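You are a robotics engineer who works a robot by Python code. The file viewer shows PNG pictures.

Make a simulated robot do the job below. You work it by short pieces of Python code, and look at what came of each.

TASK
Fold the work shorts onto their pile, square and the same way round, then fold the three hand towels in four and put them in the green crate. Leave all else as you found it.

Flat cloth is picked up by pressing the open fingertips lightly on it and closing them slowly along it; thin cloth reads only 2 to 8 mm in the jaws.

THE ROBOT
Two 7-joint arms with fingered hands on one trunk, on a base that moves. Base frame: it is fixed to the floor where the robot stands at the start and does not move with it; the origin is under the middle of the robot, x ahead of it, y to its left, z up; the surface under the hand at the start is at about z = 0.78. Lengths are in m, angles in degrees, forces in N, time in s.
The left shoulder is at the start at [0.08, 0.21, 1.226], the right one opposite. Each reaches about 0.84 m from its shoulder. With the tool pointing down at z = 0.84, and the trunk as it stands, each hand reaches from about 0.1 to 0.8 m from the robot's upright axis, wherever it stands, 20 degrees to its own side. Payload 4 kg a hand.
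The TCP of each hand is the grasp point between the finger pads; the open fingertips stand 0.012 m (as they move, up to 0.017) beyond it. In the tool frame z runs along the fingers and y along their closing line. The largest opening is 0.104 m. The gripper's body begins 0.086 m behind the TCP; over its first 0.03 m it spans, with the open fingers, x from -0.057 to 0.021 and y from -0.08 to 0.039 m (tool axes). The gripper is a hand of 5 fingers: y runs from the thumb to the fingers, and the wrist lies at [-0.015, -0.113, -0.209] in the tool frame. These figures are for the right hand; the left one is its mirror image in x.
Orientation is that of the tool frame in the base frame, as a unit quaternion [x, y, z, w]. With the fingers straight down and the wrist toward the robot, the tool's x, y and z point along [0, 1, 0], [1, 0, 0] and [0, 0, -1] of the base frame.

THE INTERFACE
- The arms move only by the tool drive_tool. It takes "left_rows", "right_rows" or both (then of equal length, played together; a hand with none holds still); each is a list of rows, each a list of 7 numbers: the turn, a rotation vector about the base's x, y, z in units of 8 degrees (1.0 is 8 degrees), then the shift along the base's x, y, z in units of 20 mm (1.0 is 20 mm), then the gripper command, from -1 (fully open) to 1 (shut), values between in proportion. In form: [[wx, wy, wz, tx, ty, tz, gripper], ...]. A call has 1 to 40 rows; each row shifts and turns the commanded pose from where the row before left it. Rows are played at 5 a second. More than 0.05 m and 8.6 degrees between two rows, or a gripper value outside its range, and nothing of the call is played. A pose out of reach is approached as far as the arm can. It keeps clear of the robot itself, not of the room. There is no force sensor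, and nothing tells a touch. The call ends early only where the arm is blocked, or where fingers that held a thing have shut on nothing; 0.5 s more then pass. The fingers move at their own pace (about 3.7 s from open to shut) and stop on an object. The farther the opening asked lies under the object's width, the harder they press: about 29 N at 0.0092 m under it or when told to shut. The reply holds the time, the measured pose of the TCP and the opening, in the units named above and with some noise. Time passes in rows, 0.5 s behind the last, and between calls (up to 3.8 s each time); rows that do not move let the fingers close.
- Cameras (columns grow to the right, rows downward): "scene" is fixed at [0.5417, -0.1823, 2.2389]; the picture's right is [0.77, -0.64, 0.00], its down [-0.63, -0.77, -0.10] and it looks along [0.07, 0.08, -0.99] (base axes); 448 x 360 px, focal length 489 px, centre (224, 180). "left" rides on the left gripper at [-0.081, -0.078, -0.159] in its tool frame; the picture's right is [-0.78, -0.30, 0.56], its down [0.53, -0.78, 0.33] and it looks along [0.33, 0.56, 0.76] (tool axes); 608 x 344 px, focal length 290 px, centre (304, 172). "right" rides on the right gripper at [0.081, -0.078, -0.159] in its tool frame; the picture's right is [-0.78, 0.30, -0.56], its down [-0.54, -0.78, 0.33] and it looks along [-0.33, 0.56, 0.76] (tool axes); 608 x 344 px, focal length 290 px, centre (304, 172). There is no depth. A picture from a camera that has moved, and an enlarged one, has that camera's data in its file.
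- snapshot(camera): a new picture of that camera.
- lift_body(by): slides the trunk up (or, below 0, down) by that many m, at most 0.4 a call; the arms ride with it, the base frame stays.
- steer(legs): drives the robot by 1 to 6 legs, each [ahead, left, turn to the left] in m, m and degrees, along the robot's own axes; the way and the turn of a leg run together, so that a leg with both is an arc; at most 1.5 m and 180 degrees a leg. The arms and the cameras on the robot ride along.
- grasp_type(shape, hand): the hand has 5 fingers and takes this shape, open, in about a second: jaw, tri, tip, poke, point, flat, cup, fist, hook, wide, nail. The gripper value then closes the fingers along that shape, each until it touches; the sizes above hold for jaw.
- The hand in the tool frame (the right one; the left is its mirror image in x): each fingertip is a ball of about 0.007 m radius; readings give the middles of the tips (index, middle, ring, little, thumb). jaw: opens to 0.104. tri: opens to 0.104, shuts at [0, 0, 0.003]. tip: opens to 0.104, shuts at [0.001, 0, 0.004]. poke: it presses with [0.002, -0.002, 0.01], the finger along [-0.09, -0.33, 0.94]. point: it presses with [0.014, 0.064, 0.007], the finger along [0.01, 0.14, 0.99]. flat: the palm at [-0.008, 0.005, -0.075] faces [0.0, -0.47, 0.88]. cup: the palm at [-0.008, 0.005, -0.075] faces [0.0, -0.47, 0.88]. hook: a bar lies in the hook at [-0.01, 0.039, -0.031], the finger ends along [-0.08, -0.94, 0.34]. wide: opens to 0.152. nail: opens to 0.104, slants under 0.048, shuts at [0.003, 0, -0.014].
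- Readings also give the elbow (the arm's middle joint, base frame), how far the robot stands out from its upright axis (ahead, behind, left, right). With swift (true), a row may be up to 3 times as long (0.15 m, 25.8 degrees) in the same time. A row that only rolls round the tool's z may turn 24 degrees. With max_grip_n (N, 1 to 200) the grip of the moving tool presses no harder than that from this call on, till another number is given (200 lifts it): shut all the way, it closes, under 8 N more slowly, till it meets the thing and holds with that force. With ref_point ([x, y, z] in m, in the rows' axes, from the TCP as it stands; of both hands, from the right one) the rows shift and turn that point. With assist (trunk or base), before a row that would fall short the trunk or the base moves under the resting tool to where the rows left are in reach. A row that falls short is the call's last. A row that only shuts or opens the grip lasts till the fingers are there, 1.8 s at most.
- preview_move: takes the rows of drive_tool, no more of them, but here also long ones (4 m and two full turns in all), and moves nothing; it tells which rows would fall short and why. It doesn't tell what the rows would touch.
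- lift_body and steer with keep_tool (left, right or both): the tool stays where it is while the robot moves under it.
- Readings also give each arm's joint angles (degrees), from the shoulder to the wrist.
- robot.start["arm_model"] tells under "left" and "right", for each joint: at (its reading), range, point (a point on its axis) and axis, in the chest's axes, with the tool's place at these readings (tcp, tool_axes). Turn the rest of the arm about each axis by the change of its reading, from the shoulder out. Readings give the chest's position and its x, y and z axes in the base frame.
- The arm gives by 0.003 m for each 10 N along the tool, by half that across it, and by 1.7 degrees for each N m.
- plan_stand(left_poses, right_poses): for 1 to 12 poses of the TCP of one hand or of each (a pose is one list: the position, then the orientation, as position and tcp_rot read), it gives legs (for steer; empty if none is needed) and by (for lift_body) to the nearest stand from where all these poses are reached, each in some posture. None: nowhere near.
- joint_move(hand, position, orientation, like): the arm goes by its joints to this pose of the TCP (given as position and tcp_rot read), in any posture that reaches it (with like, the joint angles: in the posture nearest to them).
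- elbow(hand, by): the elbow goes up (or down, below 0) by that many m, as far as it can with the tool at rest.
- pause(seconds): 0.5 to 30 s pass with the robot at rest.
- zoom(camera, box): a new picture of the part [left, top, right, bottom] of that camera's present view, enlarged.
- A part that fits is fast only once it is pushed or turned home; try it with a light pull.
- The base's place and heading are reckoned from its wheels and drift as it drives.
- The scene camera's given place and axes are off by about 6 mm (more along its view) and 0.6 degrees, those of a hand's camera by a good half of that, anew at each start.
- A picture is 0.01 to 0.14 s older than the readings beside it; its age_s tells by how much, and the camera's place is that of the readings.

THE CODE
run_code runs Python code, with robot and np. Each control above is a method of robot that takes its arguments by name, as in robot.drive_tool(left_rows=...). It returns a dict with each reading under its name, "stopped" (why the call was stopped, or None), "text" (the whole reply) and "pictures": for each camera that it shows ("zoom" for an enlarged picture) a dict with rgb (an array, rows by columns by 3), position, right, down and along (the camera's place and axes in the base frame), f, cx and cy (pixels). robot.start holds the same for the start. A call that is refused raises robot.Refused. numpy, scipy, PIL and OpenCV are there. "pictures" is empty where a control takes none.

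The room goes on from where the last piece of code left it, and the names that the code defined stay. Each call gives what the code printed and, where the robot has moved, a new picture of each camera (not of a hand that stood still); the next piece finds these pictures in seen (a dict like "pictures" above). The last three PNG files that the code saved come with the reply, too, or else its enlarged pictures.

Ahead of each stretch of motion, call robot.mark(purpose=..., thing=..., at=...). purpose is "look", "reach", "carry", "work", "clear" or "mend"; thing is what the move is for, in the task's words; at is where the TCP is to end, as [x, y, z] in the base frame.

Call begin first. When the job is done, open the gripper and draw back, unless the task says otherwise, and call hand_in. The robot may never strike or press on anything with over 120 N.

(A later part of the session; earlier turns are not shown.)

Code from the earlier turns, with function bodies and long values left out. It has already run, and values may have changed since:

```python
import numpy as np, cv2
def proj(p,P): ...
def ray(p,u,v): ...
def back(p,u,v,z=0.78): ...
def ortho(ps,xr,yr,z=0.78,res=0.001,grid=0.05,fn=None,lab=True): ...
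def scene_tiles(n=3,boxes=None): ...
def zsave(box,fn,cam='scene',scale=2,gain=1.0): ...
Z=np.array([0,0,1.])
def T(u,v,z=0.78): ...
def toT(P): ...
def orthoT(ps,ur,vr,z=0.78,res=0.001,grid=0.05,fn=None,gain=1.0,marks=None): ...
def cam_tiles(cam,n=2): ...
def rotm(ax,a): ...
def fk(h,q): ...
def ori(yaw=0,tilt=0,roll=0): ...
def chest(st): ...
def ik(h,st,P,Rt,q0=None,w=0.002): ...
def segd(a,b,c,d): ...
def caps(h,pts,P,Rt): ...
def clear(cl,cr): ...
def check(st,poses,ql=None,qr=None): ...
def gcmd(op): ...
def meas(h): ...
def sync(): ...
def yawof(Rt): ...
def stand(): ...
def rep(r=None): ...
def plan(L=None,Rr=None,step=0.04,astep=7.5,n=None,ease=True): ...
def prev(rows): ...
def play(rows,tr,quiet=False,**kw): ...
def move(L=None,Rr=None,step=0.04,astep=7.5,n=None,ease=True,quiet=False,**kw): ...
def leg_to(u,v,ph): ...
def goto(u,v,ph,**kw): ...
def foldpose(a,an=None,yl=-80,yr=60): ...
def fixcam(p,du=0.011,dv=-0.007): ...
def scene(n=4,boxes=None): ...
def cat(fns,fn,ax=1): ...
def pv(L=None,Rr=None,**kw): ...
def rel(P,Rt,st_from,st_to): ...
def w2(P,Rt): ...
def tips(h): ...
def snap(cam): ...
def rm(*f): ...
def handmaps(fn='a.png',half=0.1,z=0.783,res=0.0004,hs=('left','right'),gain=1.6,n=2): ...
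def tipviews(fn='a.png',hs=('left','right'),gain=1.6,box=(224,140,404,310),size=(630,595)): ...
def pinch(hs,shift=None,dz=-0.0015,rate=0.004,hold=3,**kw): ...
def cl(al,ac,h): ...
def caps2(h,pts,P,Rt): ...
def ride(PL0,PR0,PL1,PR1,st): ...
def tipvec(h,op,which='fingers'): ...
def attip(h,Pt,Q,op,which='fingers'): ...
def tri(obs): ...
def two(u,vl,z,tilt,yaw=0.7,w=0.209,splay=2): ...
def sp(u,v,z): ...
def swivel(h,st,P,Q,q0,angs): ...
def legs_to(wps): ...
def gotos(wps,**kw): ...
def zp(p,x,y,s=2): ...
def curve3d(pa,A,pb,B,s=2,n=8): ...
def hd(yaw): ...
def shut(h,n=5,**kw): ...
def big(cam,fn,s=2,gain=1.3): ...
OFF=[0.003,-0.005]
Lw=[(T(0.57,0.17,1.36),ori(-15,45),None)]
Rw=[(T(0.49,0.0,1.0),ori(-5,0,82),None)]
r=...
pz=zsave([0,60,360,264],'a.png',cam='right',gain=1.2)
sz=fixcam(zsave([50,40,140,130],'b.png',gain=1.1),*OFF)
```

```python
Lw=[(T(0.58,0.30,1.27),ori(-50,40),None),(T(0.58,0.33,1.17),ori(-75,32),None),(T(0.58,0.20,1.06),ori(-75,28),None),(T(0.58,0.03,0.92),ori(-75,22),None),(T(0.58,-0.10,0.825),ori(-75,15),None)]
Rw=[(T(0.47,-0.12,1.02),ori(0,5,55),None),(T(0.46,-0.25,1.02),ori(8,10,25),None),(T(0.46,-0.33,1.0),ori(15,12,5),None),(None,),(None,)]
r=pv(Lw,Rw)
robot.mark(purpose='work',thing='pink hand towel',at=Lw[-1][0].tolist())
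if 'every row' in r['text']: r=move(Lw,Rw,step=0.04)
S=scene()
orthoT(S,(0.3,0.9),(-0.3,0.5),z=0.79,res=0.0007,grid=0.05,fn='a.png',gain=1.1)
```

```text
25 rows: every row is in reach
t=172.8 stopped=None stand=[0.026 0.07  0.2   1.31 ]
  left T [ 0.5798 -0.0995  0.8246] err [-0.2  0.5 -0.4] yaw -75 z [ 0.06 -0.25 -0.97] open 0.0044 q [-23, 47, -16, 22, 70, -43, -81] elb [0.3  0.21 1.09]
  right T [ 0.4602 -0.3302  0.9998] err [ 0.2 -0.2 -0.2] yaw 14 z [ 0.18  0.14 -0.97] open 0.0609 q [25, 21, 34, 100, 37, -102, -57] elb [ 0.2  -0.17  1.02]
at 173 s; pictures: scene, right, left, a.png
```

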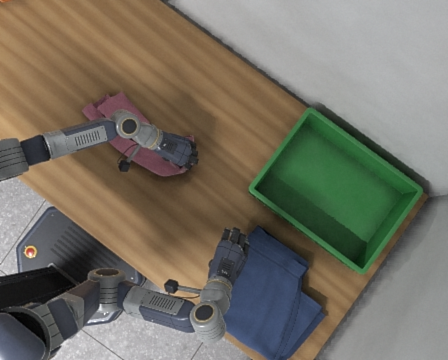

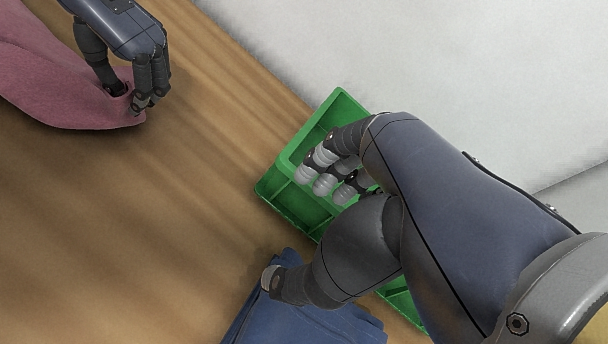

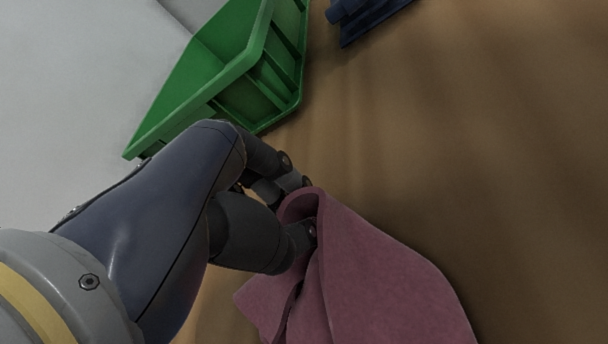

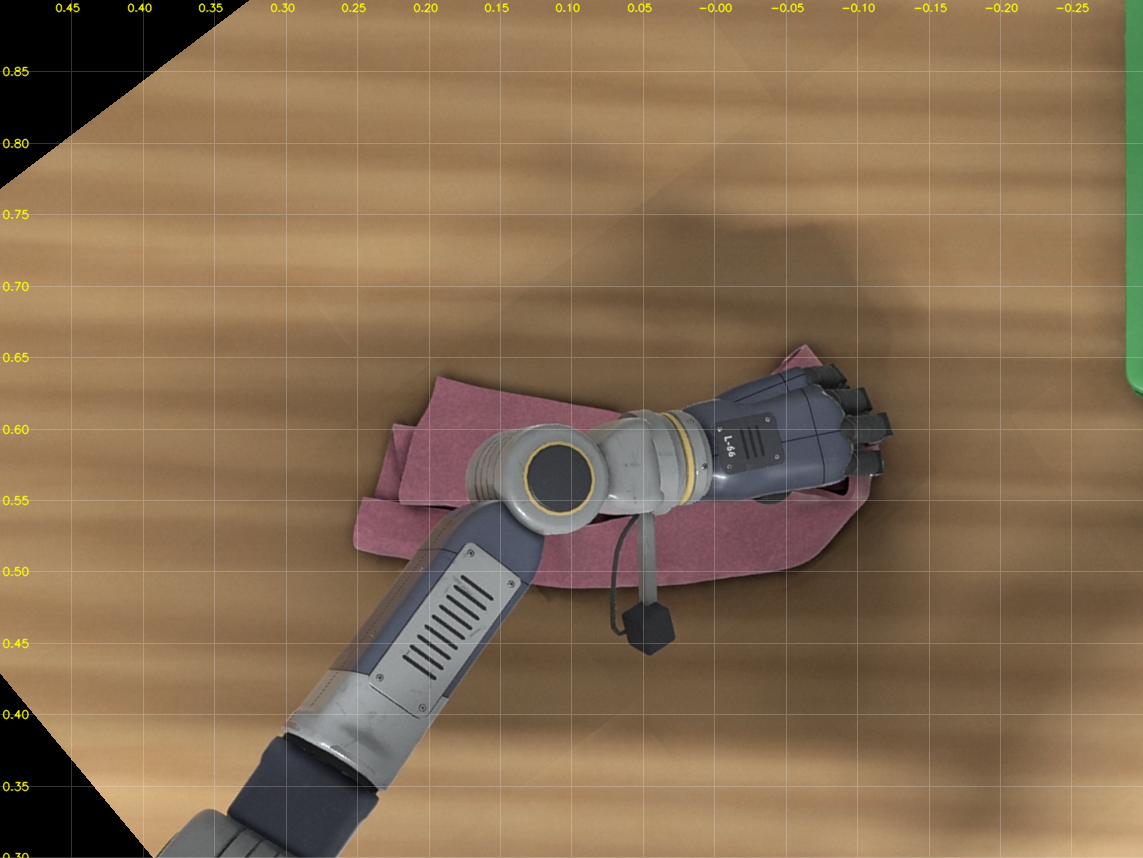

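```python
robot.mark(purpose='clear',thing='pink hand towel',at=T(0.45,0.33,0.97).tolist())
Lw=[(T(0.58,-0.098,0.822),ori(-75,15),gcmd(0.03)),(T(0.575,-0.085,0.89),ori(-70,15),gcmd(0.045)),(T(0.50,0.10,0.96),ori(-45,15),None),(T(0.44,0.33,0.96),ori(-20,15),None)]
r=move(Lw,step=[0.0008,0.02,0.04,0.04],max_grip_n=200)
S=scene()
orthoT(S,(0.4,0.75),(-0.2,0.35),z=0.79,res=0.0004,grid=0.05,fn='a.png',gain=1.2)
```

```text
t=179.0 stopped=None stand=[0.026 0.07  0.2   1.31 ]
  left T [0.4395 0.3298 0.9605] err [-0.5 -0.2  0.5] yaw -20 z [ 0.24 -0.09 -0.97] open 0.0445 q [24, -8, 8, 117, 41, -76, -50] elb [0.06 0.25 1.01]
  right T [ 0.4601 -0.3295  1.0002] err [0.1 0.5 0.2] yaw 14 z [ 0.18  0.14 -0.97] open 0.0609 q [25, 22, 34, 100, 37, -102, -57] elb [ 0.2  -0.17  1.02]
at 179 s; pictures: scene, left, a.png
```

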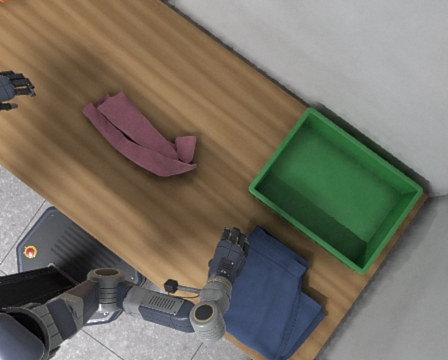

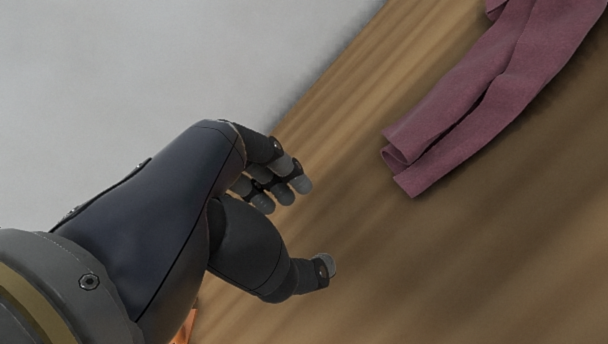

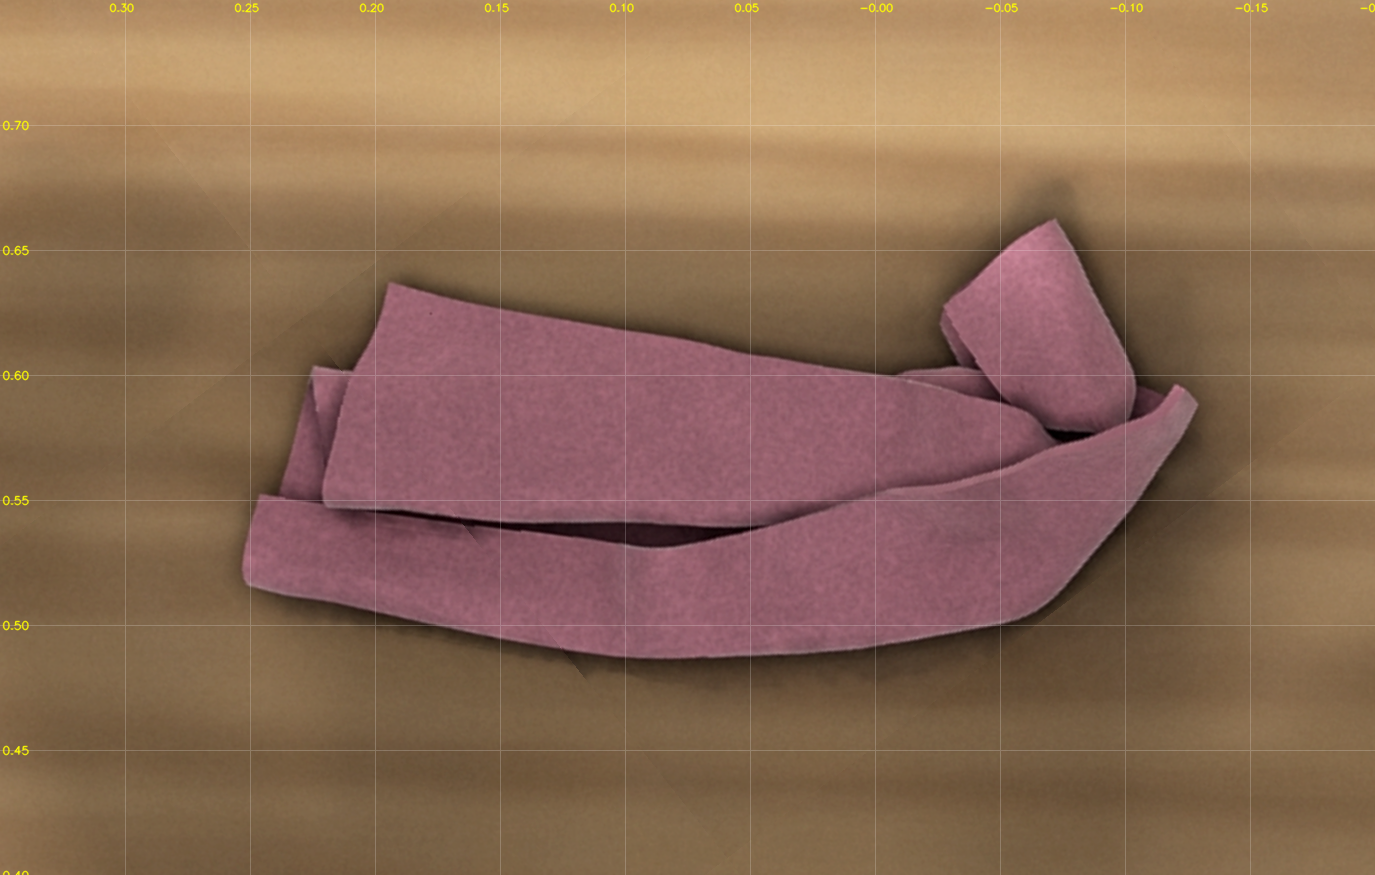

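```python
a=zsave([360,100,500,210],'a.png',cam='left',gain=2.0)
b=zsave([20,40,180,150],'b.png',cam='right',gain=1.6)
sa=fixcam(zsave([75,85,135,133],'c.png',gain=1.5),*OFF)
```

```text
at 179 s; pictures: a.png, b.png, c.png
```

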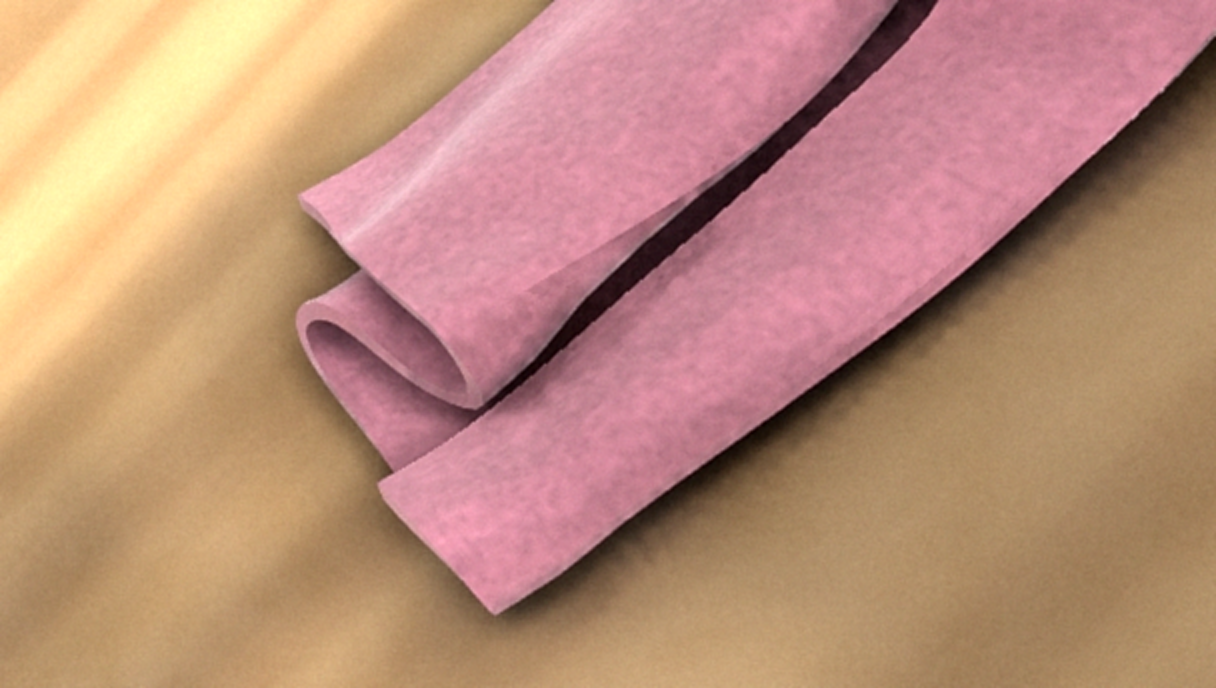

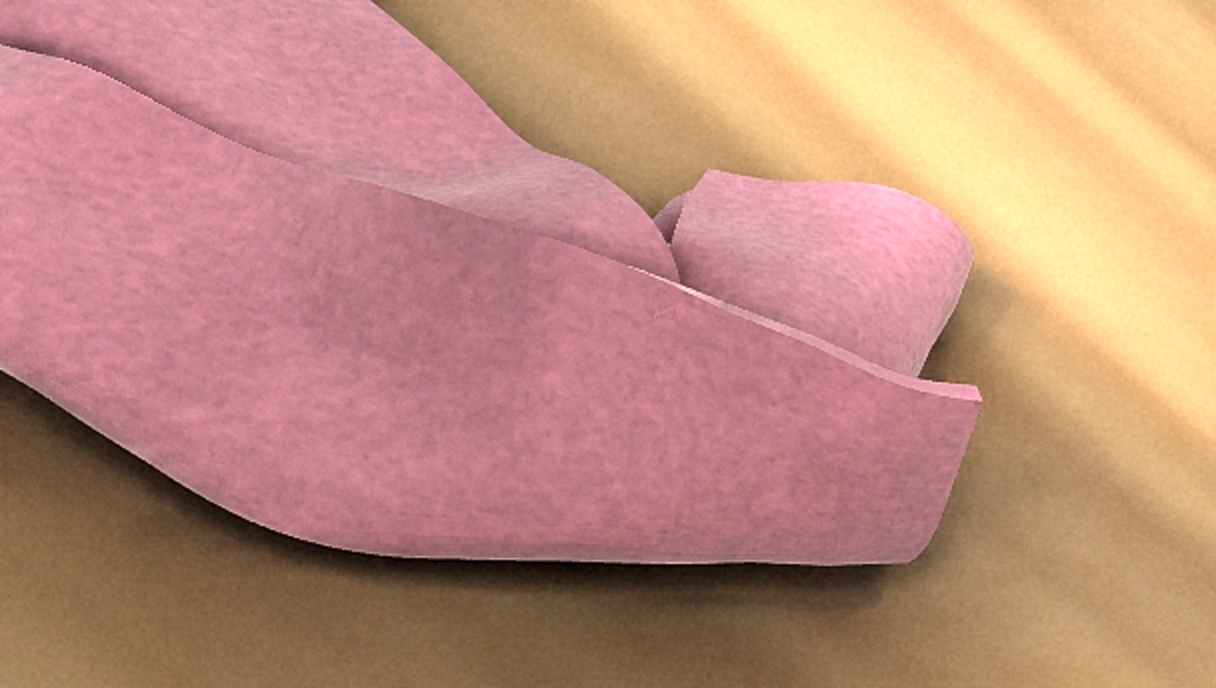

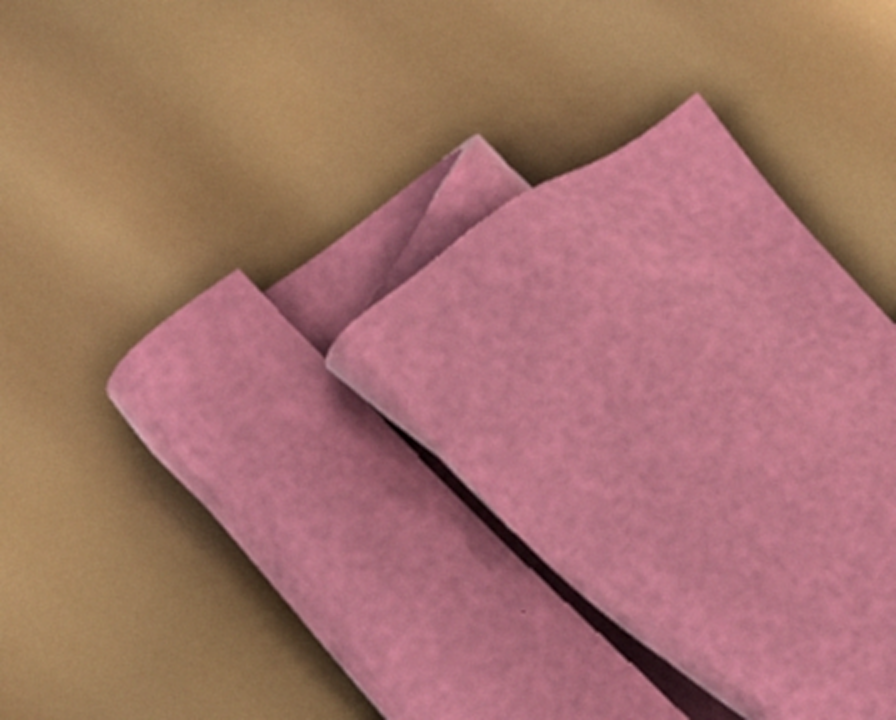

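```python
ps=fixcam(snap('scene'),*OFF)
def sp(u,v,z=0.79): 
    uv,_=proj(ps,T(u,v,z)); return (ps,uv[0],uv[1])
print('C4',tri([zp(a,378,484),zp(sa,238,269)]))
print('C4 loop',tri([zp(a,497,613),zp(sa,107,387)]))
print('C3',tri([zp(a,300,194),zp(sa,698,93)]))
print('far loop',tri([zp(a,308,302),zp(sa,477,135)]))
print('mid loop',tri([zp(a,478,405),zp(sa,328,365)]))
print('C1',tri([zp(b,980,392),sp(0.5955,-0.121)]))
print('C1 foot',tri([zp(b,915,560),sp(0.588,-0.129)]))
print('Cx',tri([zp(b,710,171),sp(0.627,-0.028)]))
_=curve3d(b,[(980,392),(900,378),(800,335),(700,295),(600,257),(400,190)],ps,[sp(*x)[1:] for x in [(0.5955,-0.121),(0.585,-0.113),(0.578,-0.095),(0.572,-0.07),(0.561,-0.045),(0.555,-0.01),(0.54,0.04)]] and [tuple(2*np.array(sp(*x)[1:])) for x in [(0.5955,-0.121),(0.585,-0.113),(0.578,-0.095),(0.572,-0.07),(0.561,-0.045),(0.555,-0.01),(0.54,0.04)]],n=6)
```

```text
C4 (array([0.55210037, 0.24277581, 0.79929183]), [0.0003, 0.0003])
C4 loop (array([0.51648289, 0.24976919, 0.79252123]), [0.0014, 0.0014])
C3 (array([0.63755787, 0.19446715, 0.79226269]), [0.001, 0.001])
far loop (array([0.6019209 , 0.21970316, 0.80155885]), [0.0009, 0.0009])
mid loop (array([0.54813045, 0.21720638, 0.79794752]), [0.0011, 0.0011])
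C1 (array([ 0.59037558, -0.12764415,  0.85102998]), [0.001, 0.001])
C1 foot (array([ 0.58642214, -0.12832197,  0.79937647]), [0.002, 0.002])
Cx (array([ 0.62386096, -0.03042784,  0.81089422]), [0.0018, 0.0018])
[ 0.589 -0.127  0.852] 0.0
[ 0.577 -0.11   0.85 ] 0.0001
[ 0.571 -0.089  0.846] 0.0
[ 0.565 -0.068  0.842] 0.0002
[ 0.558 -0.05   0.837] 0.0002
[ 0.555 -0.026  0.827] 0.0002
at 179 s; pictures: none, as the robot has not moved
```

```python
print('lobe',tri([zp(b,965,240),sp(0.662,-0.072)]),[np.round(toT(back(b,915/2,375/2,z)),3) for z in (0.80,0.81,0.82)])
opL=0.036; QL=ori(-6,-30); QR=ori(30,0); opR=0.026
FL=T(0.574,0.2385,0.7915); PR=T(0.580,-0.113,0.835)
Lw=[(attip('left',FL+Z*0.08,QL,opL),ori(-8,-20),gcmd(opL)),(attip('left',FL+Z*0.035,QL,opL),QL,gcmd(opL))]
Rw=[(PR+Z*0.085-hd(30)*0.02,ori(27,3),gcmd(opR)),(PR+Z*0.04,QR,gcmd(opR))]
r=pv(Lw,Rw)
robot.mark(purpose='reach',thing='pink hand towel',at=PR.tolist())
r=move(Lw,Rw,step=[0.035,0.02],astep=7)
tipviews(box=(204,110,424,344),size=(630,670))
print(tips('left'),tips('right'))
```

```text
lobe (array([ 0.65727133, -0.07263116,  0.81394708]), [0.0036, 0.0036]) [array([ 0.625, -0.087,  0.8  ]), array([ 0.617, -0.093,  0.81 ]), array([ 0.608, -0.099,  0.82 ])]
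10 rows: every row is in reach
t=181.9 stopped=None stand=[0.026 0.07  0.2   1.31 ]
  left T [0.5539 0.2384 0.8424] err [-0.3  0.3 -0.1] yaw -6 z [-0.5   0.05 -0.87] open 0.034 q [1, 34, -9, 58, 5, -85, 0] elb [0.26 0.29 1.05]
  right T [ 0.58   -0.1118  0.8754] err [0.  1.2 0.4] yaw 30 z [ 0.  0. -1.] open 0.0241 q [-3, 20, 13, 79, 20, -70, -42] elb [ 0.2  -0.13  1.02]
[[0.57292813 0.23025863 0.82585926]
 [0.57498816 0.24713397 0.82676997]
 [0.57941985 0.26335381 0.82927928]
 [0.58838065 0.27767425 0.8391159 ]
 [0.52990685 0.24078197 0.85265159]] [[ 0.5947283  -0.09710043  0.8702    ]
 [ 0.60296325 -0.11174507  0.8711    ]
 [ 0.61245082 -0.12635863  0.8755    ]
 [ 0.62163546 -0.13745107  0.8877    ]
 [ 0.56244121 -0.12177175  0.8722    ]]
at 182 s; pictures: scene, right, left, a.png
```

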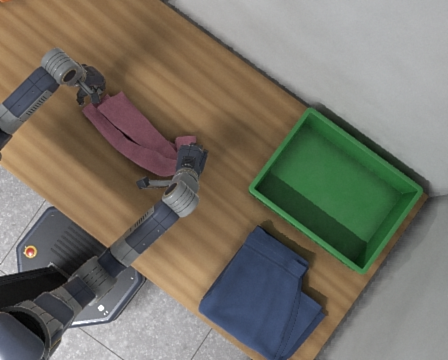

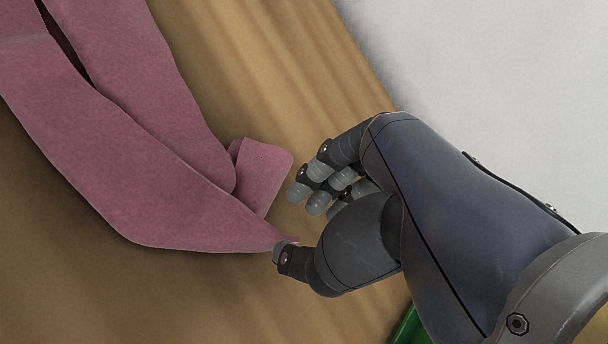

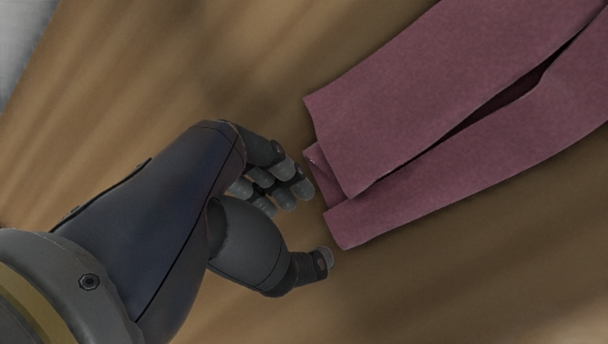

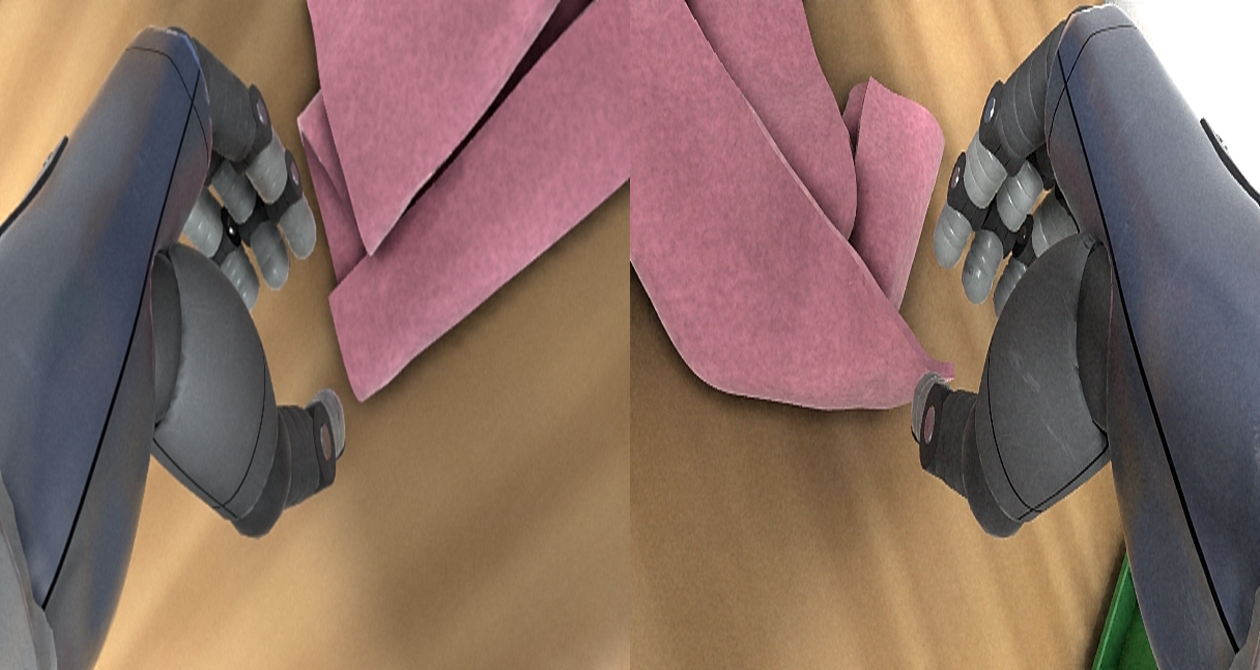

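```python
a2=zsave([280,130,400,270],'a.png',cam='left',gain=2.0); b2=zsave([210,170,330,280],'b.png',cam='right',gain=1.6)
pl=snap('left'); pr=snap('right')
print('C4',tri([zp(a,378,484),(pl,323.5,213)])); print('loop',tri([zp(a,497,613),(pl,344.5,250.5)])); print('mid',tri([zp(a,478,405),(pl,350,199.5)]))
print('C1',tri([zp(b,980,392),(pr,297.5,238.5)]))
```

```text
C4 (array([0.55445267, 0.24130332, 0.79554548]), [0.0014, 0.0014])
loop (array([0.51867608, 0.24837577, 0.78815544]), [0.0003, 0.0003])
mid (array([0.54999159, 0.21652434, 0.79586884]), [0.0011, 0.0011])
C1 (array([ 0.5922741 , -0.1239061 ,  0.84580836]), [0.0017, 0.0017])
at 182 s; pictures: a.png, b.png
```

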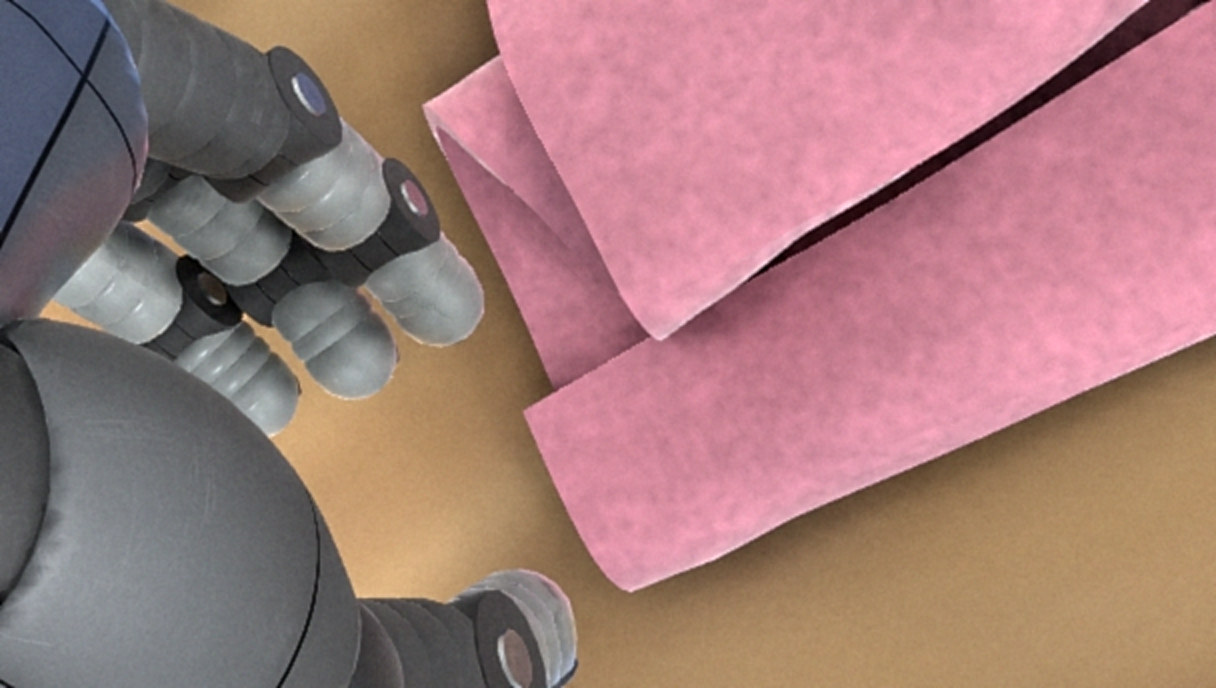

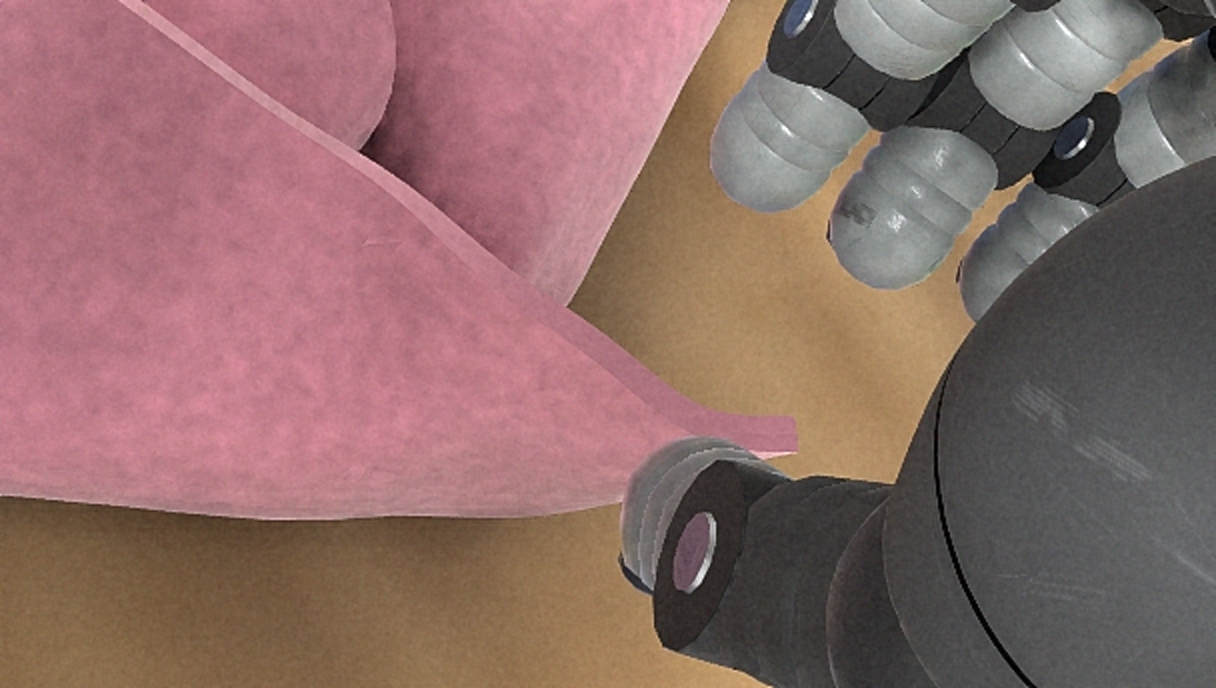

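```python
PR=T(0.579,-0.109,0.831); FL=T(0.576,0.2365,0.7905)
Lw=[(attip('left',FL,QL,opL),QL,None),(attip('left',T(0.546,0.2385,0.7905),QL,opL),QL,None)]
Rw=[(PR+Z*0.005,QR,None),(PR,QR,None)]
r=move(Lw,Rw,step=[0.012,0.008])
tipviews(box=(244,150,384,300),size=(630,670))
print(tips('left'),tips('right'))
```

```text
t=184.3 stopped=None stand=[0.026 0.07  0.2   1.31 ]
  left T [0.5257 0.2385 0.8068] err [-0.5  0.4  0.3] yaw -6 z [-0.5   0.05 -0.87] open 0.035 q [1, 28, -9, 60, 4, -81, 0] elb [0.23 0.29 1.04]
  right T [ 0.5789 -0.1078  0.8313] err [-0.1  1.2  0.3] yaw 30 z [ 0.  0. -1.] open 0.0241 q [-3, 19, 13, 72, 21, -62, -45] elb [ 0.19 -0.13  1.02]
[[0.5453712  0.23005243 0.79087158]
 [0.54678156 0.24719914 0.7911896 ]
 [0.55119509 0.26343027 0.79365766]
 [0.56012279 0.27778862 0.80346908]
 [0.50164738 0.24089358 0.8169903 ]] [[ 0.59363313 -0.09303957  0.8261    ]
 [ 0.60186808 -0.10768421  0.827     ]
 [ 0.61135564 -0.12229777  0.8314    ]
 [ 0.62054029 -0.13339021  0.8436    ]
 [ 0.56134604 -0.11771089  0.8281    ]]
at 184 s; pictures: scene, right, left, a.png
```

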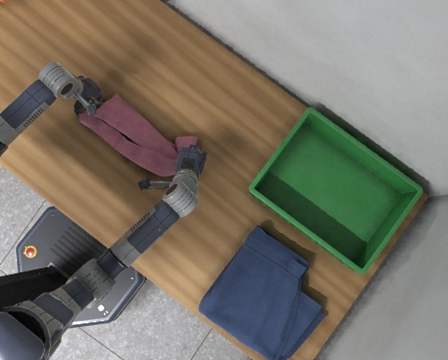

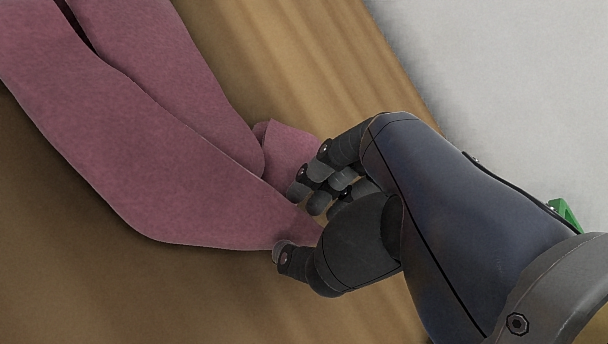

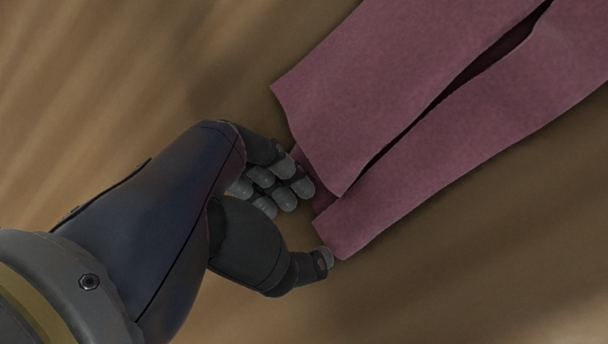

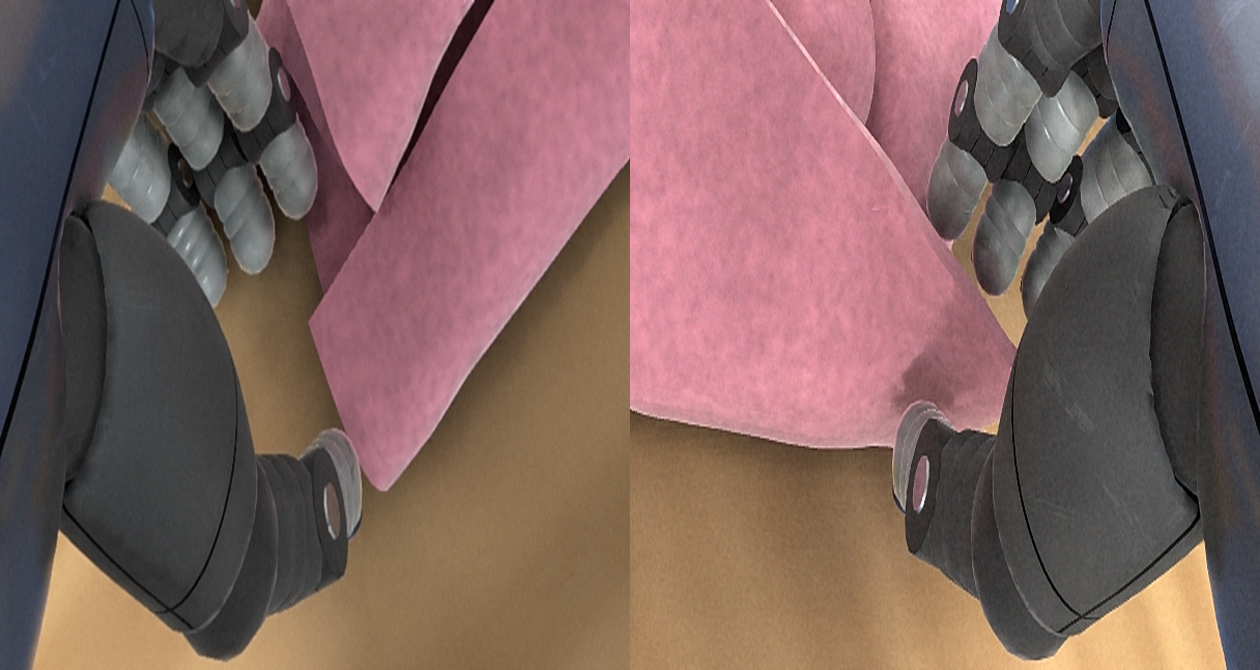

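```python
pl=snap('left')
print([np.round(toT(back(pl,*x,z)),3) for x,z in [((312.5,222.5),0.796),((329.5,259.5),0.789)]])
def atidx(h,Pt,Q,op):
    sx=1 if h=='right' else -1
    return Pt-Q@np.array([0.006*sx,op/2+0.007,0.004])
F=T(0.5455,0.229,0.7898)
Lw=[]
for op,dz,yw in [(0.035,0.0068,2),(0.027,0.0068,2),(0.019,0.0068,1),(0.0125,0.0065,0)]:
    Q=ori(yw,-np.degrees(np.arcsin(dz/(op+0.014)))); Lw.append((atidx('left',F,Q,op),Q,gcmd(op)))
robot.mark(purpose='work',thing='pink hand towel',at=Lw[-1][0].tolist())
r=move(Lw[:1],[(None,None,gcmd(0.0125))],n=6,quiet=True)
print(tips('left'))
r=move(Lw[1:],[(None,None,1.0)]*3,n=8,ease=False,max_grip_n=20)
print(tips('left'))
tipviews(box=(244,150,384,300),size=(630,670))
```

```text
[array([0.526, 0.237, 0.796]), array([0.497, 0.247, 0.789])]
[[0.54551818 0.22947191 0.79128218]
 [0.54549116 0.2465808  0.79102687]
 [0.54528226 0.26319875 0.79443569]
 [0.54908706 0.27859407 0.80608377]
 [0.49610814 0.23445061 0.79827363]]
t=188.2 stopped=None stand=[0.026 0.07  0.2   1.31 ]
  left T [0.534  0.2354 0.7973] err [0.3 0.4 0.4] yaw 0 z [-0.25 -0.01 -0.97] open 0.0129 q [1, 16, -8, 72, 0, -66, 7] elb [0.17 0.29 1.02]
  right T [ 0.5792 -0.1077  0.8314] err [0.2 1.3 0.4] yaw 30 z [ 0.  0. -1.] open 0.0014 q [-3, 19, 13, 72, 21, -62, -45] elb [ 0.19 -0.13  1.02]
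[[0.54499593 0.2294951  0.79063687]
 [0.54361675 0.24629111 0.79116797]
 [0.54256398 0.26270932 0.79502333]
 [0.54694906 0.27740249 0.80607828]
 [0.52744869 0.23544592 0.79884493]]
at 188 s; pictures: scene, right, left, a.png
```

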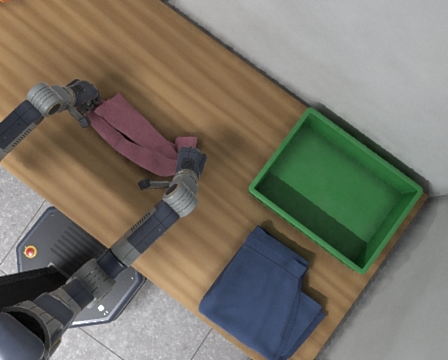

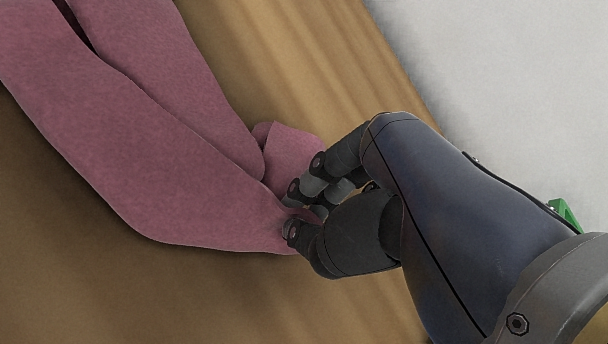

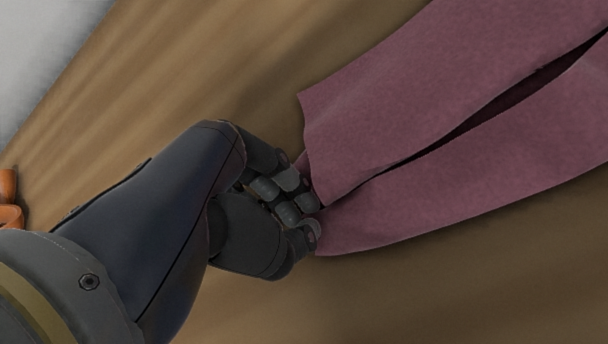

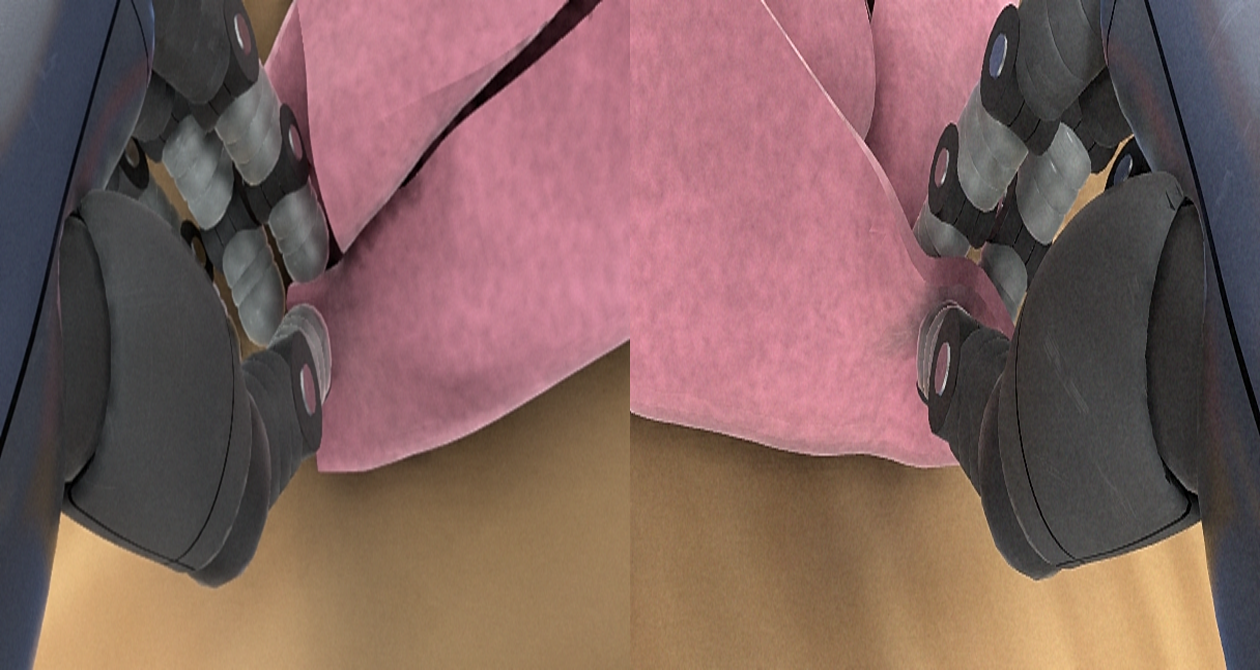

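```python
zsave([275,185,355,260],'a.png',cam='left',gain=2.4)
zsave([70,85,130,133],'b.png',gain=1.6)
```

```text
at 188 s; pictures: a.png, b.png
```

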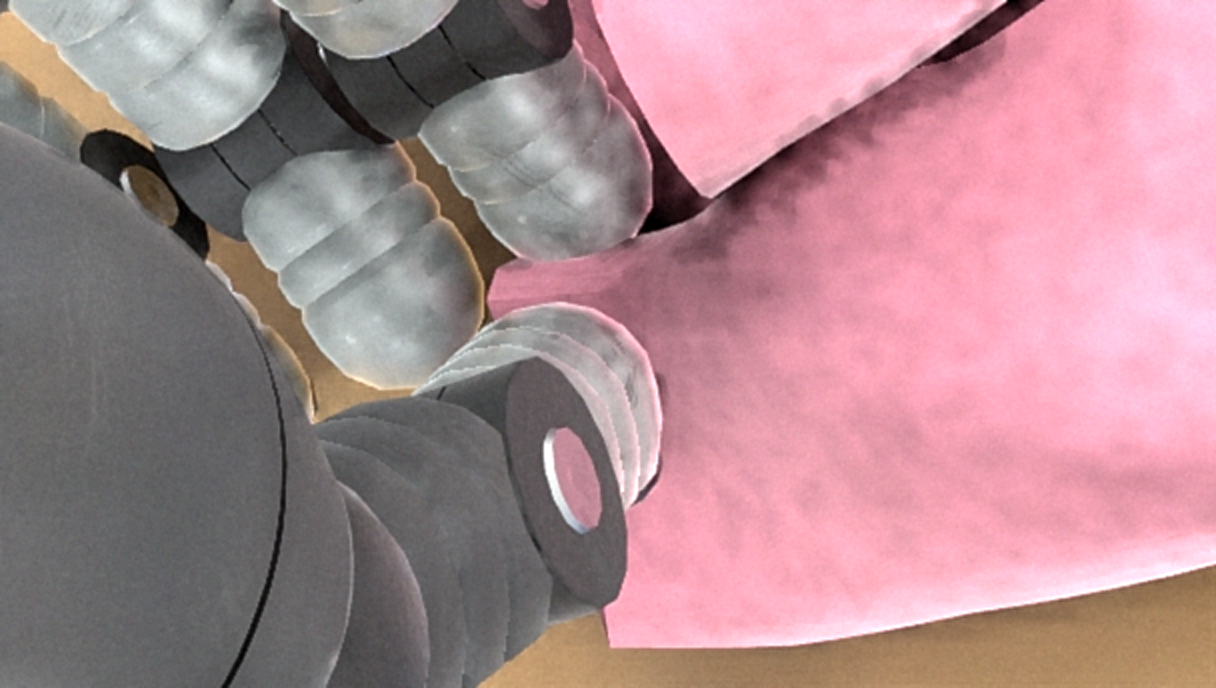

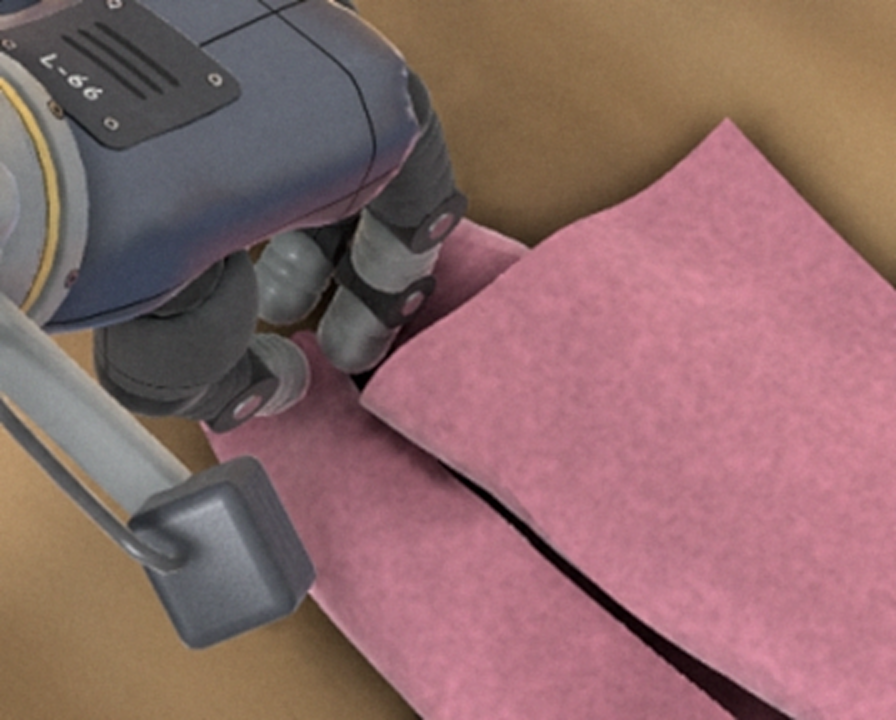

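```python
Lw=[]
for op,dz,yw in [(0.0135,0.004,1),(0.03,0.0042,3),(0.05,0.0042,3),(0.07,0.003,3)]:
    Q=ori(yw,-np.degrees(np.arcsin(dz/(op+0.014)))); Lw.append((atidx('left',F,Q,op),Q,gcmd(op)))
r=move(Lw[:1],n=2,ease=False,quiet=True)
r=move(Lw[1:],n=13,ease=False,step=0.008,astep=30)
print(tips('left'))
a2=zsave([260,150,400,320],'a.png',cam='left',gain=2.2)
sa=fixcam(zsave([70,85,130,133],'b.png',gain=1.6),*OFF)
```

```text
t=192.2 stopped=None stand=[0.026 0.07  0.2   1.31 ]
  left T [0.5039 0.2337 0.7962] err [0.5 0.9 0.9] yaw 3 z [-0.04  0.   -1.  ] open 0.0711 q [1, 2, -9, 85, -8, -52, 14] elb [0.1  0.28 1.01]
  right T [ 0.579  -0.1078  0.8315] err [0.  1.2 0.5] yaw 30 z [ 0.  0. -1.] open 0.0003 q [-3, 19, 13, 72, 21, -62, -45] elb [ 0.19 -0.13  1.02]
[[0.54852853 0.23039116 0.79044858]
 [0.54433503 0.24728577 0.7914113 ]
 [0.54485426 0.26353127 0.79420128]
 [0.54280782 0.27791192 0.80619124]
 [0.46040918 0.23189017 0.79459975]]
at 192 s; pictures: scene, left, a.png, b.png
```

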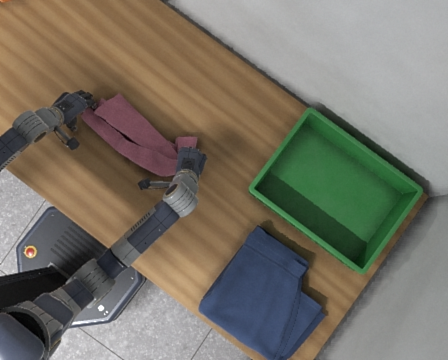

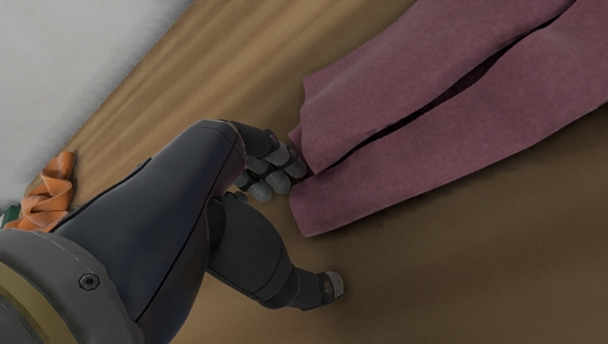

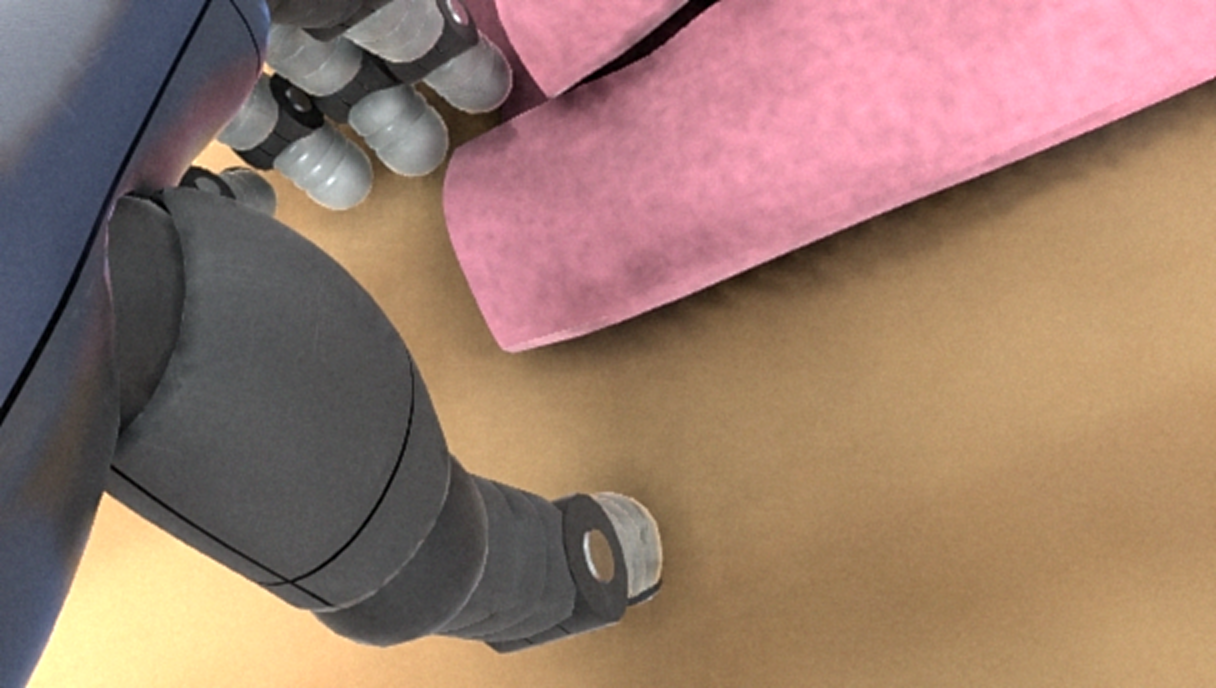

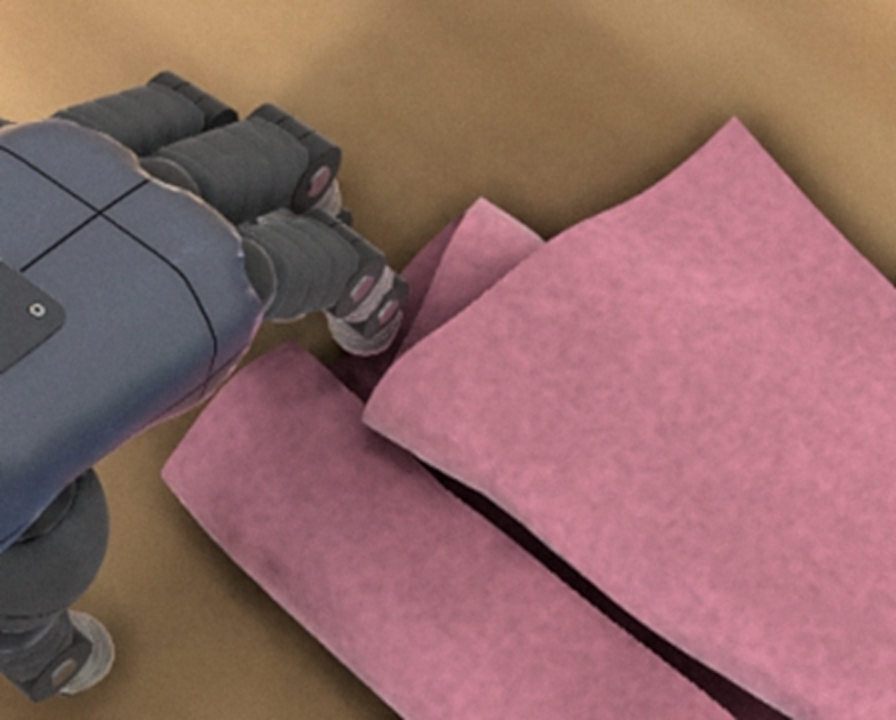

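```python
Rw=[(T(0.53,-0.115,0.875),ori(18,10),None),(T(0.46,-0.112,0.875),ori(5,20),None),(T(0.405,-0.102,0.855),ori(-8,25),None)]
robot.mark(purpose='work',thing='pink hand towel',at=Rw[-1][0].tolist())
r=move(Rr=Rw,step=0.022,astep=5)
a2=zsave([250,100,500,344],'a.png',cam='left',gain=2.2)
S=scene()
orthoT(S,(0.3,0.75),(-0.25,0.35),z=0.79,res=0.0005,grid=0.05,fn='b.png',gain=1.3)
```

```text
t=195.6 stopped=None stand=[0.026 0.07  0.2   1.31 ]
  left T [0.5034 0.2335 0.7957] err [0.  0.7 0.4] yaw 3 z [-0.03 -0.01 -1.  ] open 0.069 q [1, 2, -9, 84, -7, -51, 14] elb [0.1  0.28 1.01]
  right T [ 0.4045 -0.1002  0.8553] err [-0.5  1.8  0.3] yaw -8 z [ 0.42 -0.06 -0.9 ] open 0.0003 q [27, -39, -20, 105, -30, -7, 18] elb [-0.07 -0.06  1.09]
at 196 s; pictures: scene, right, a.png, b.png
```

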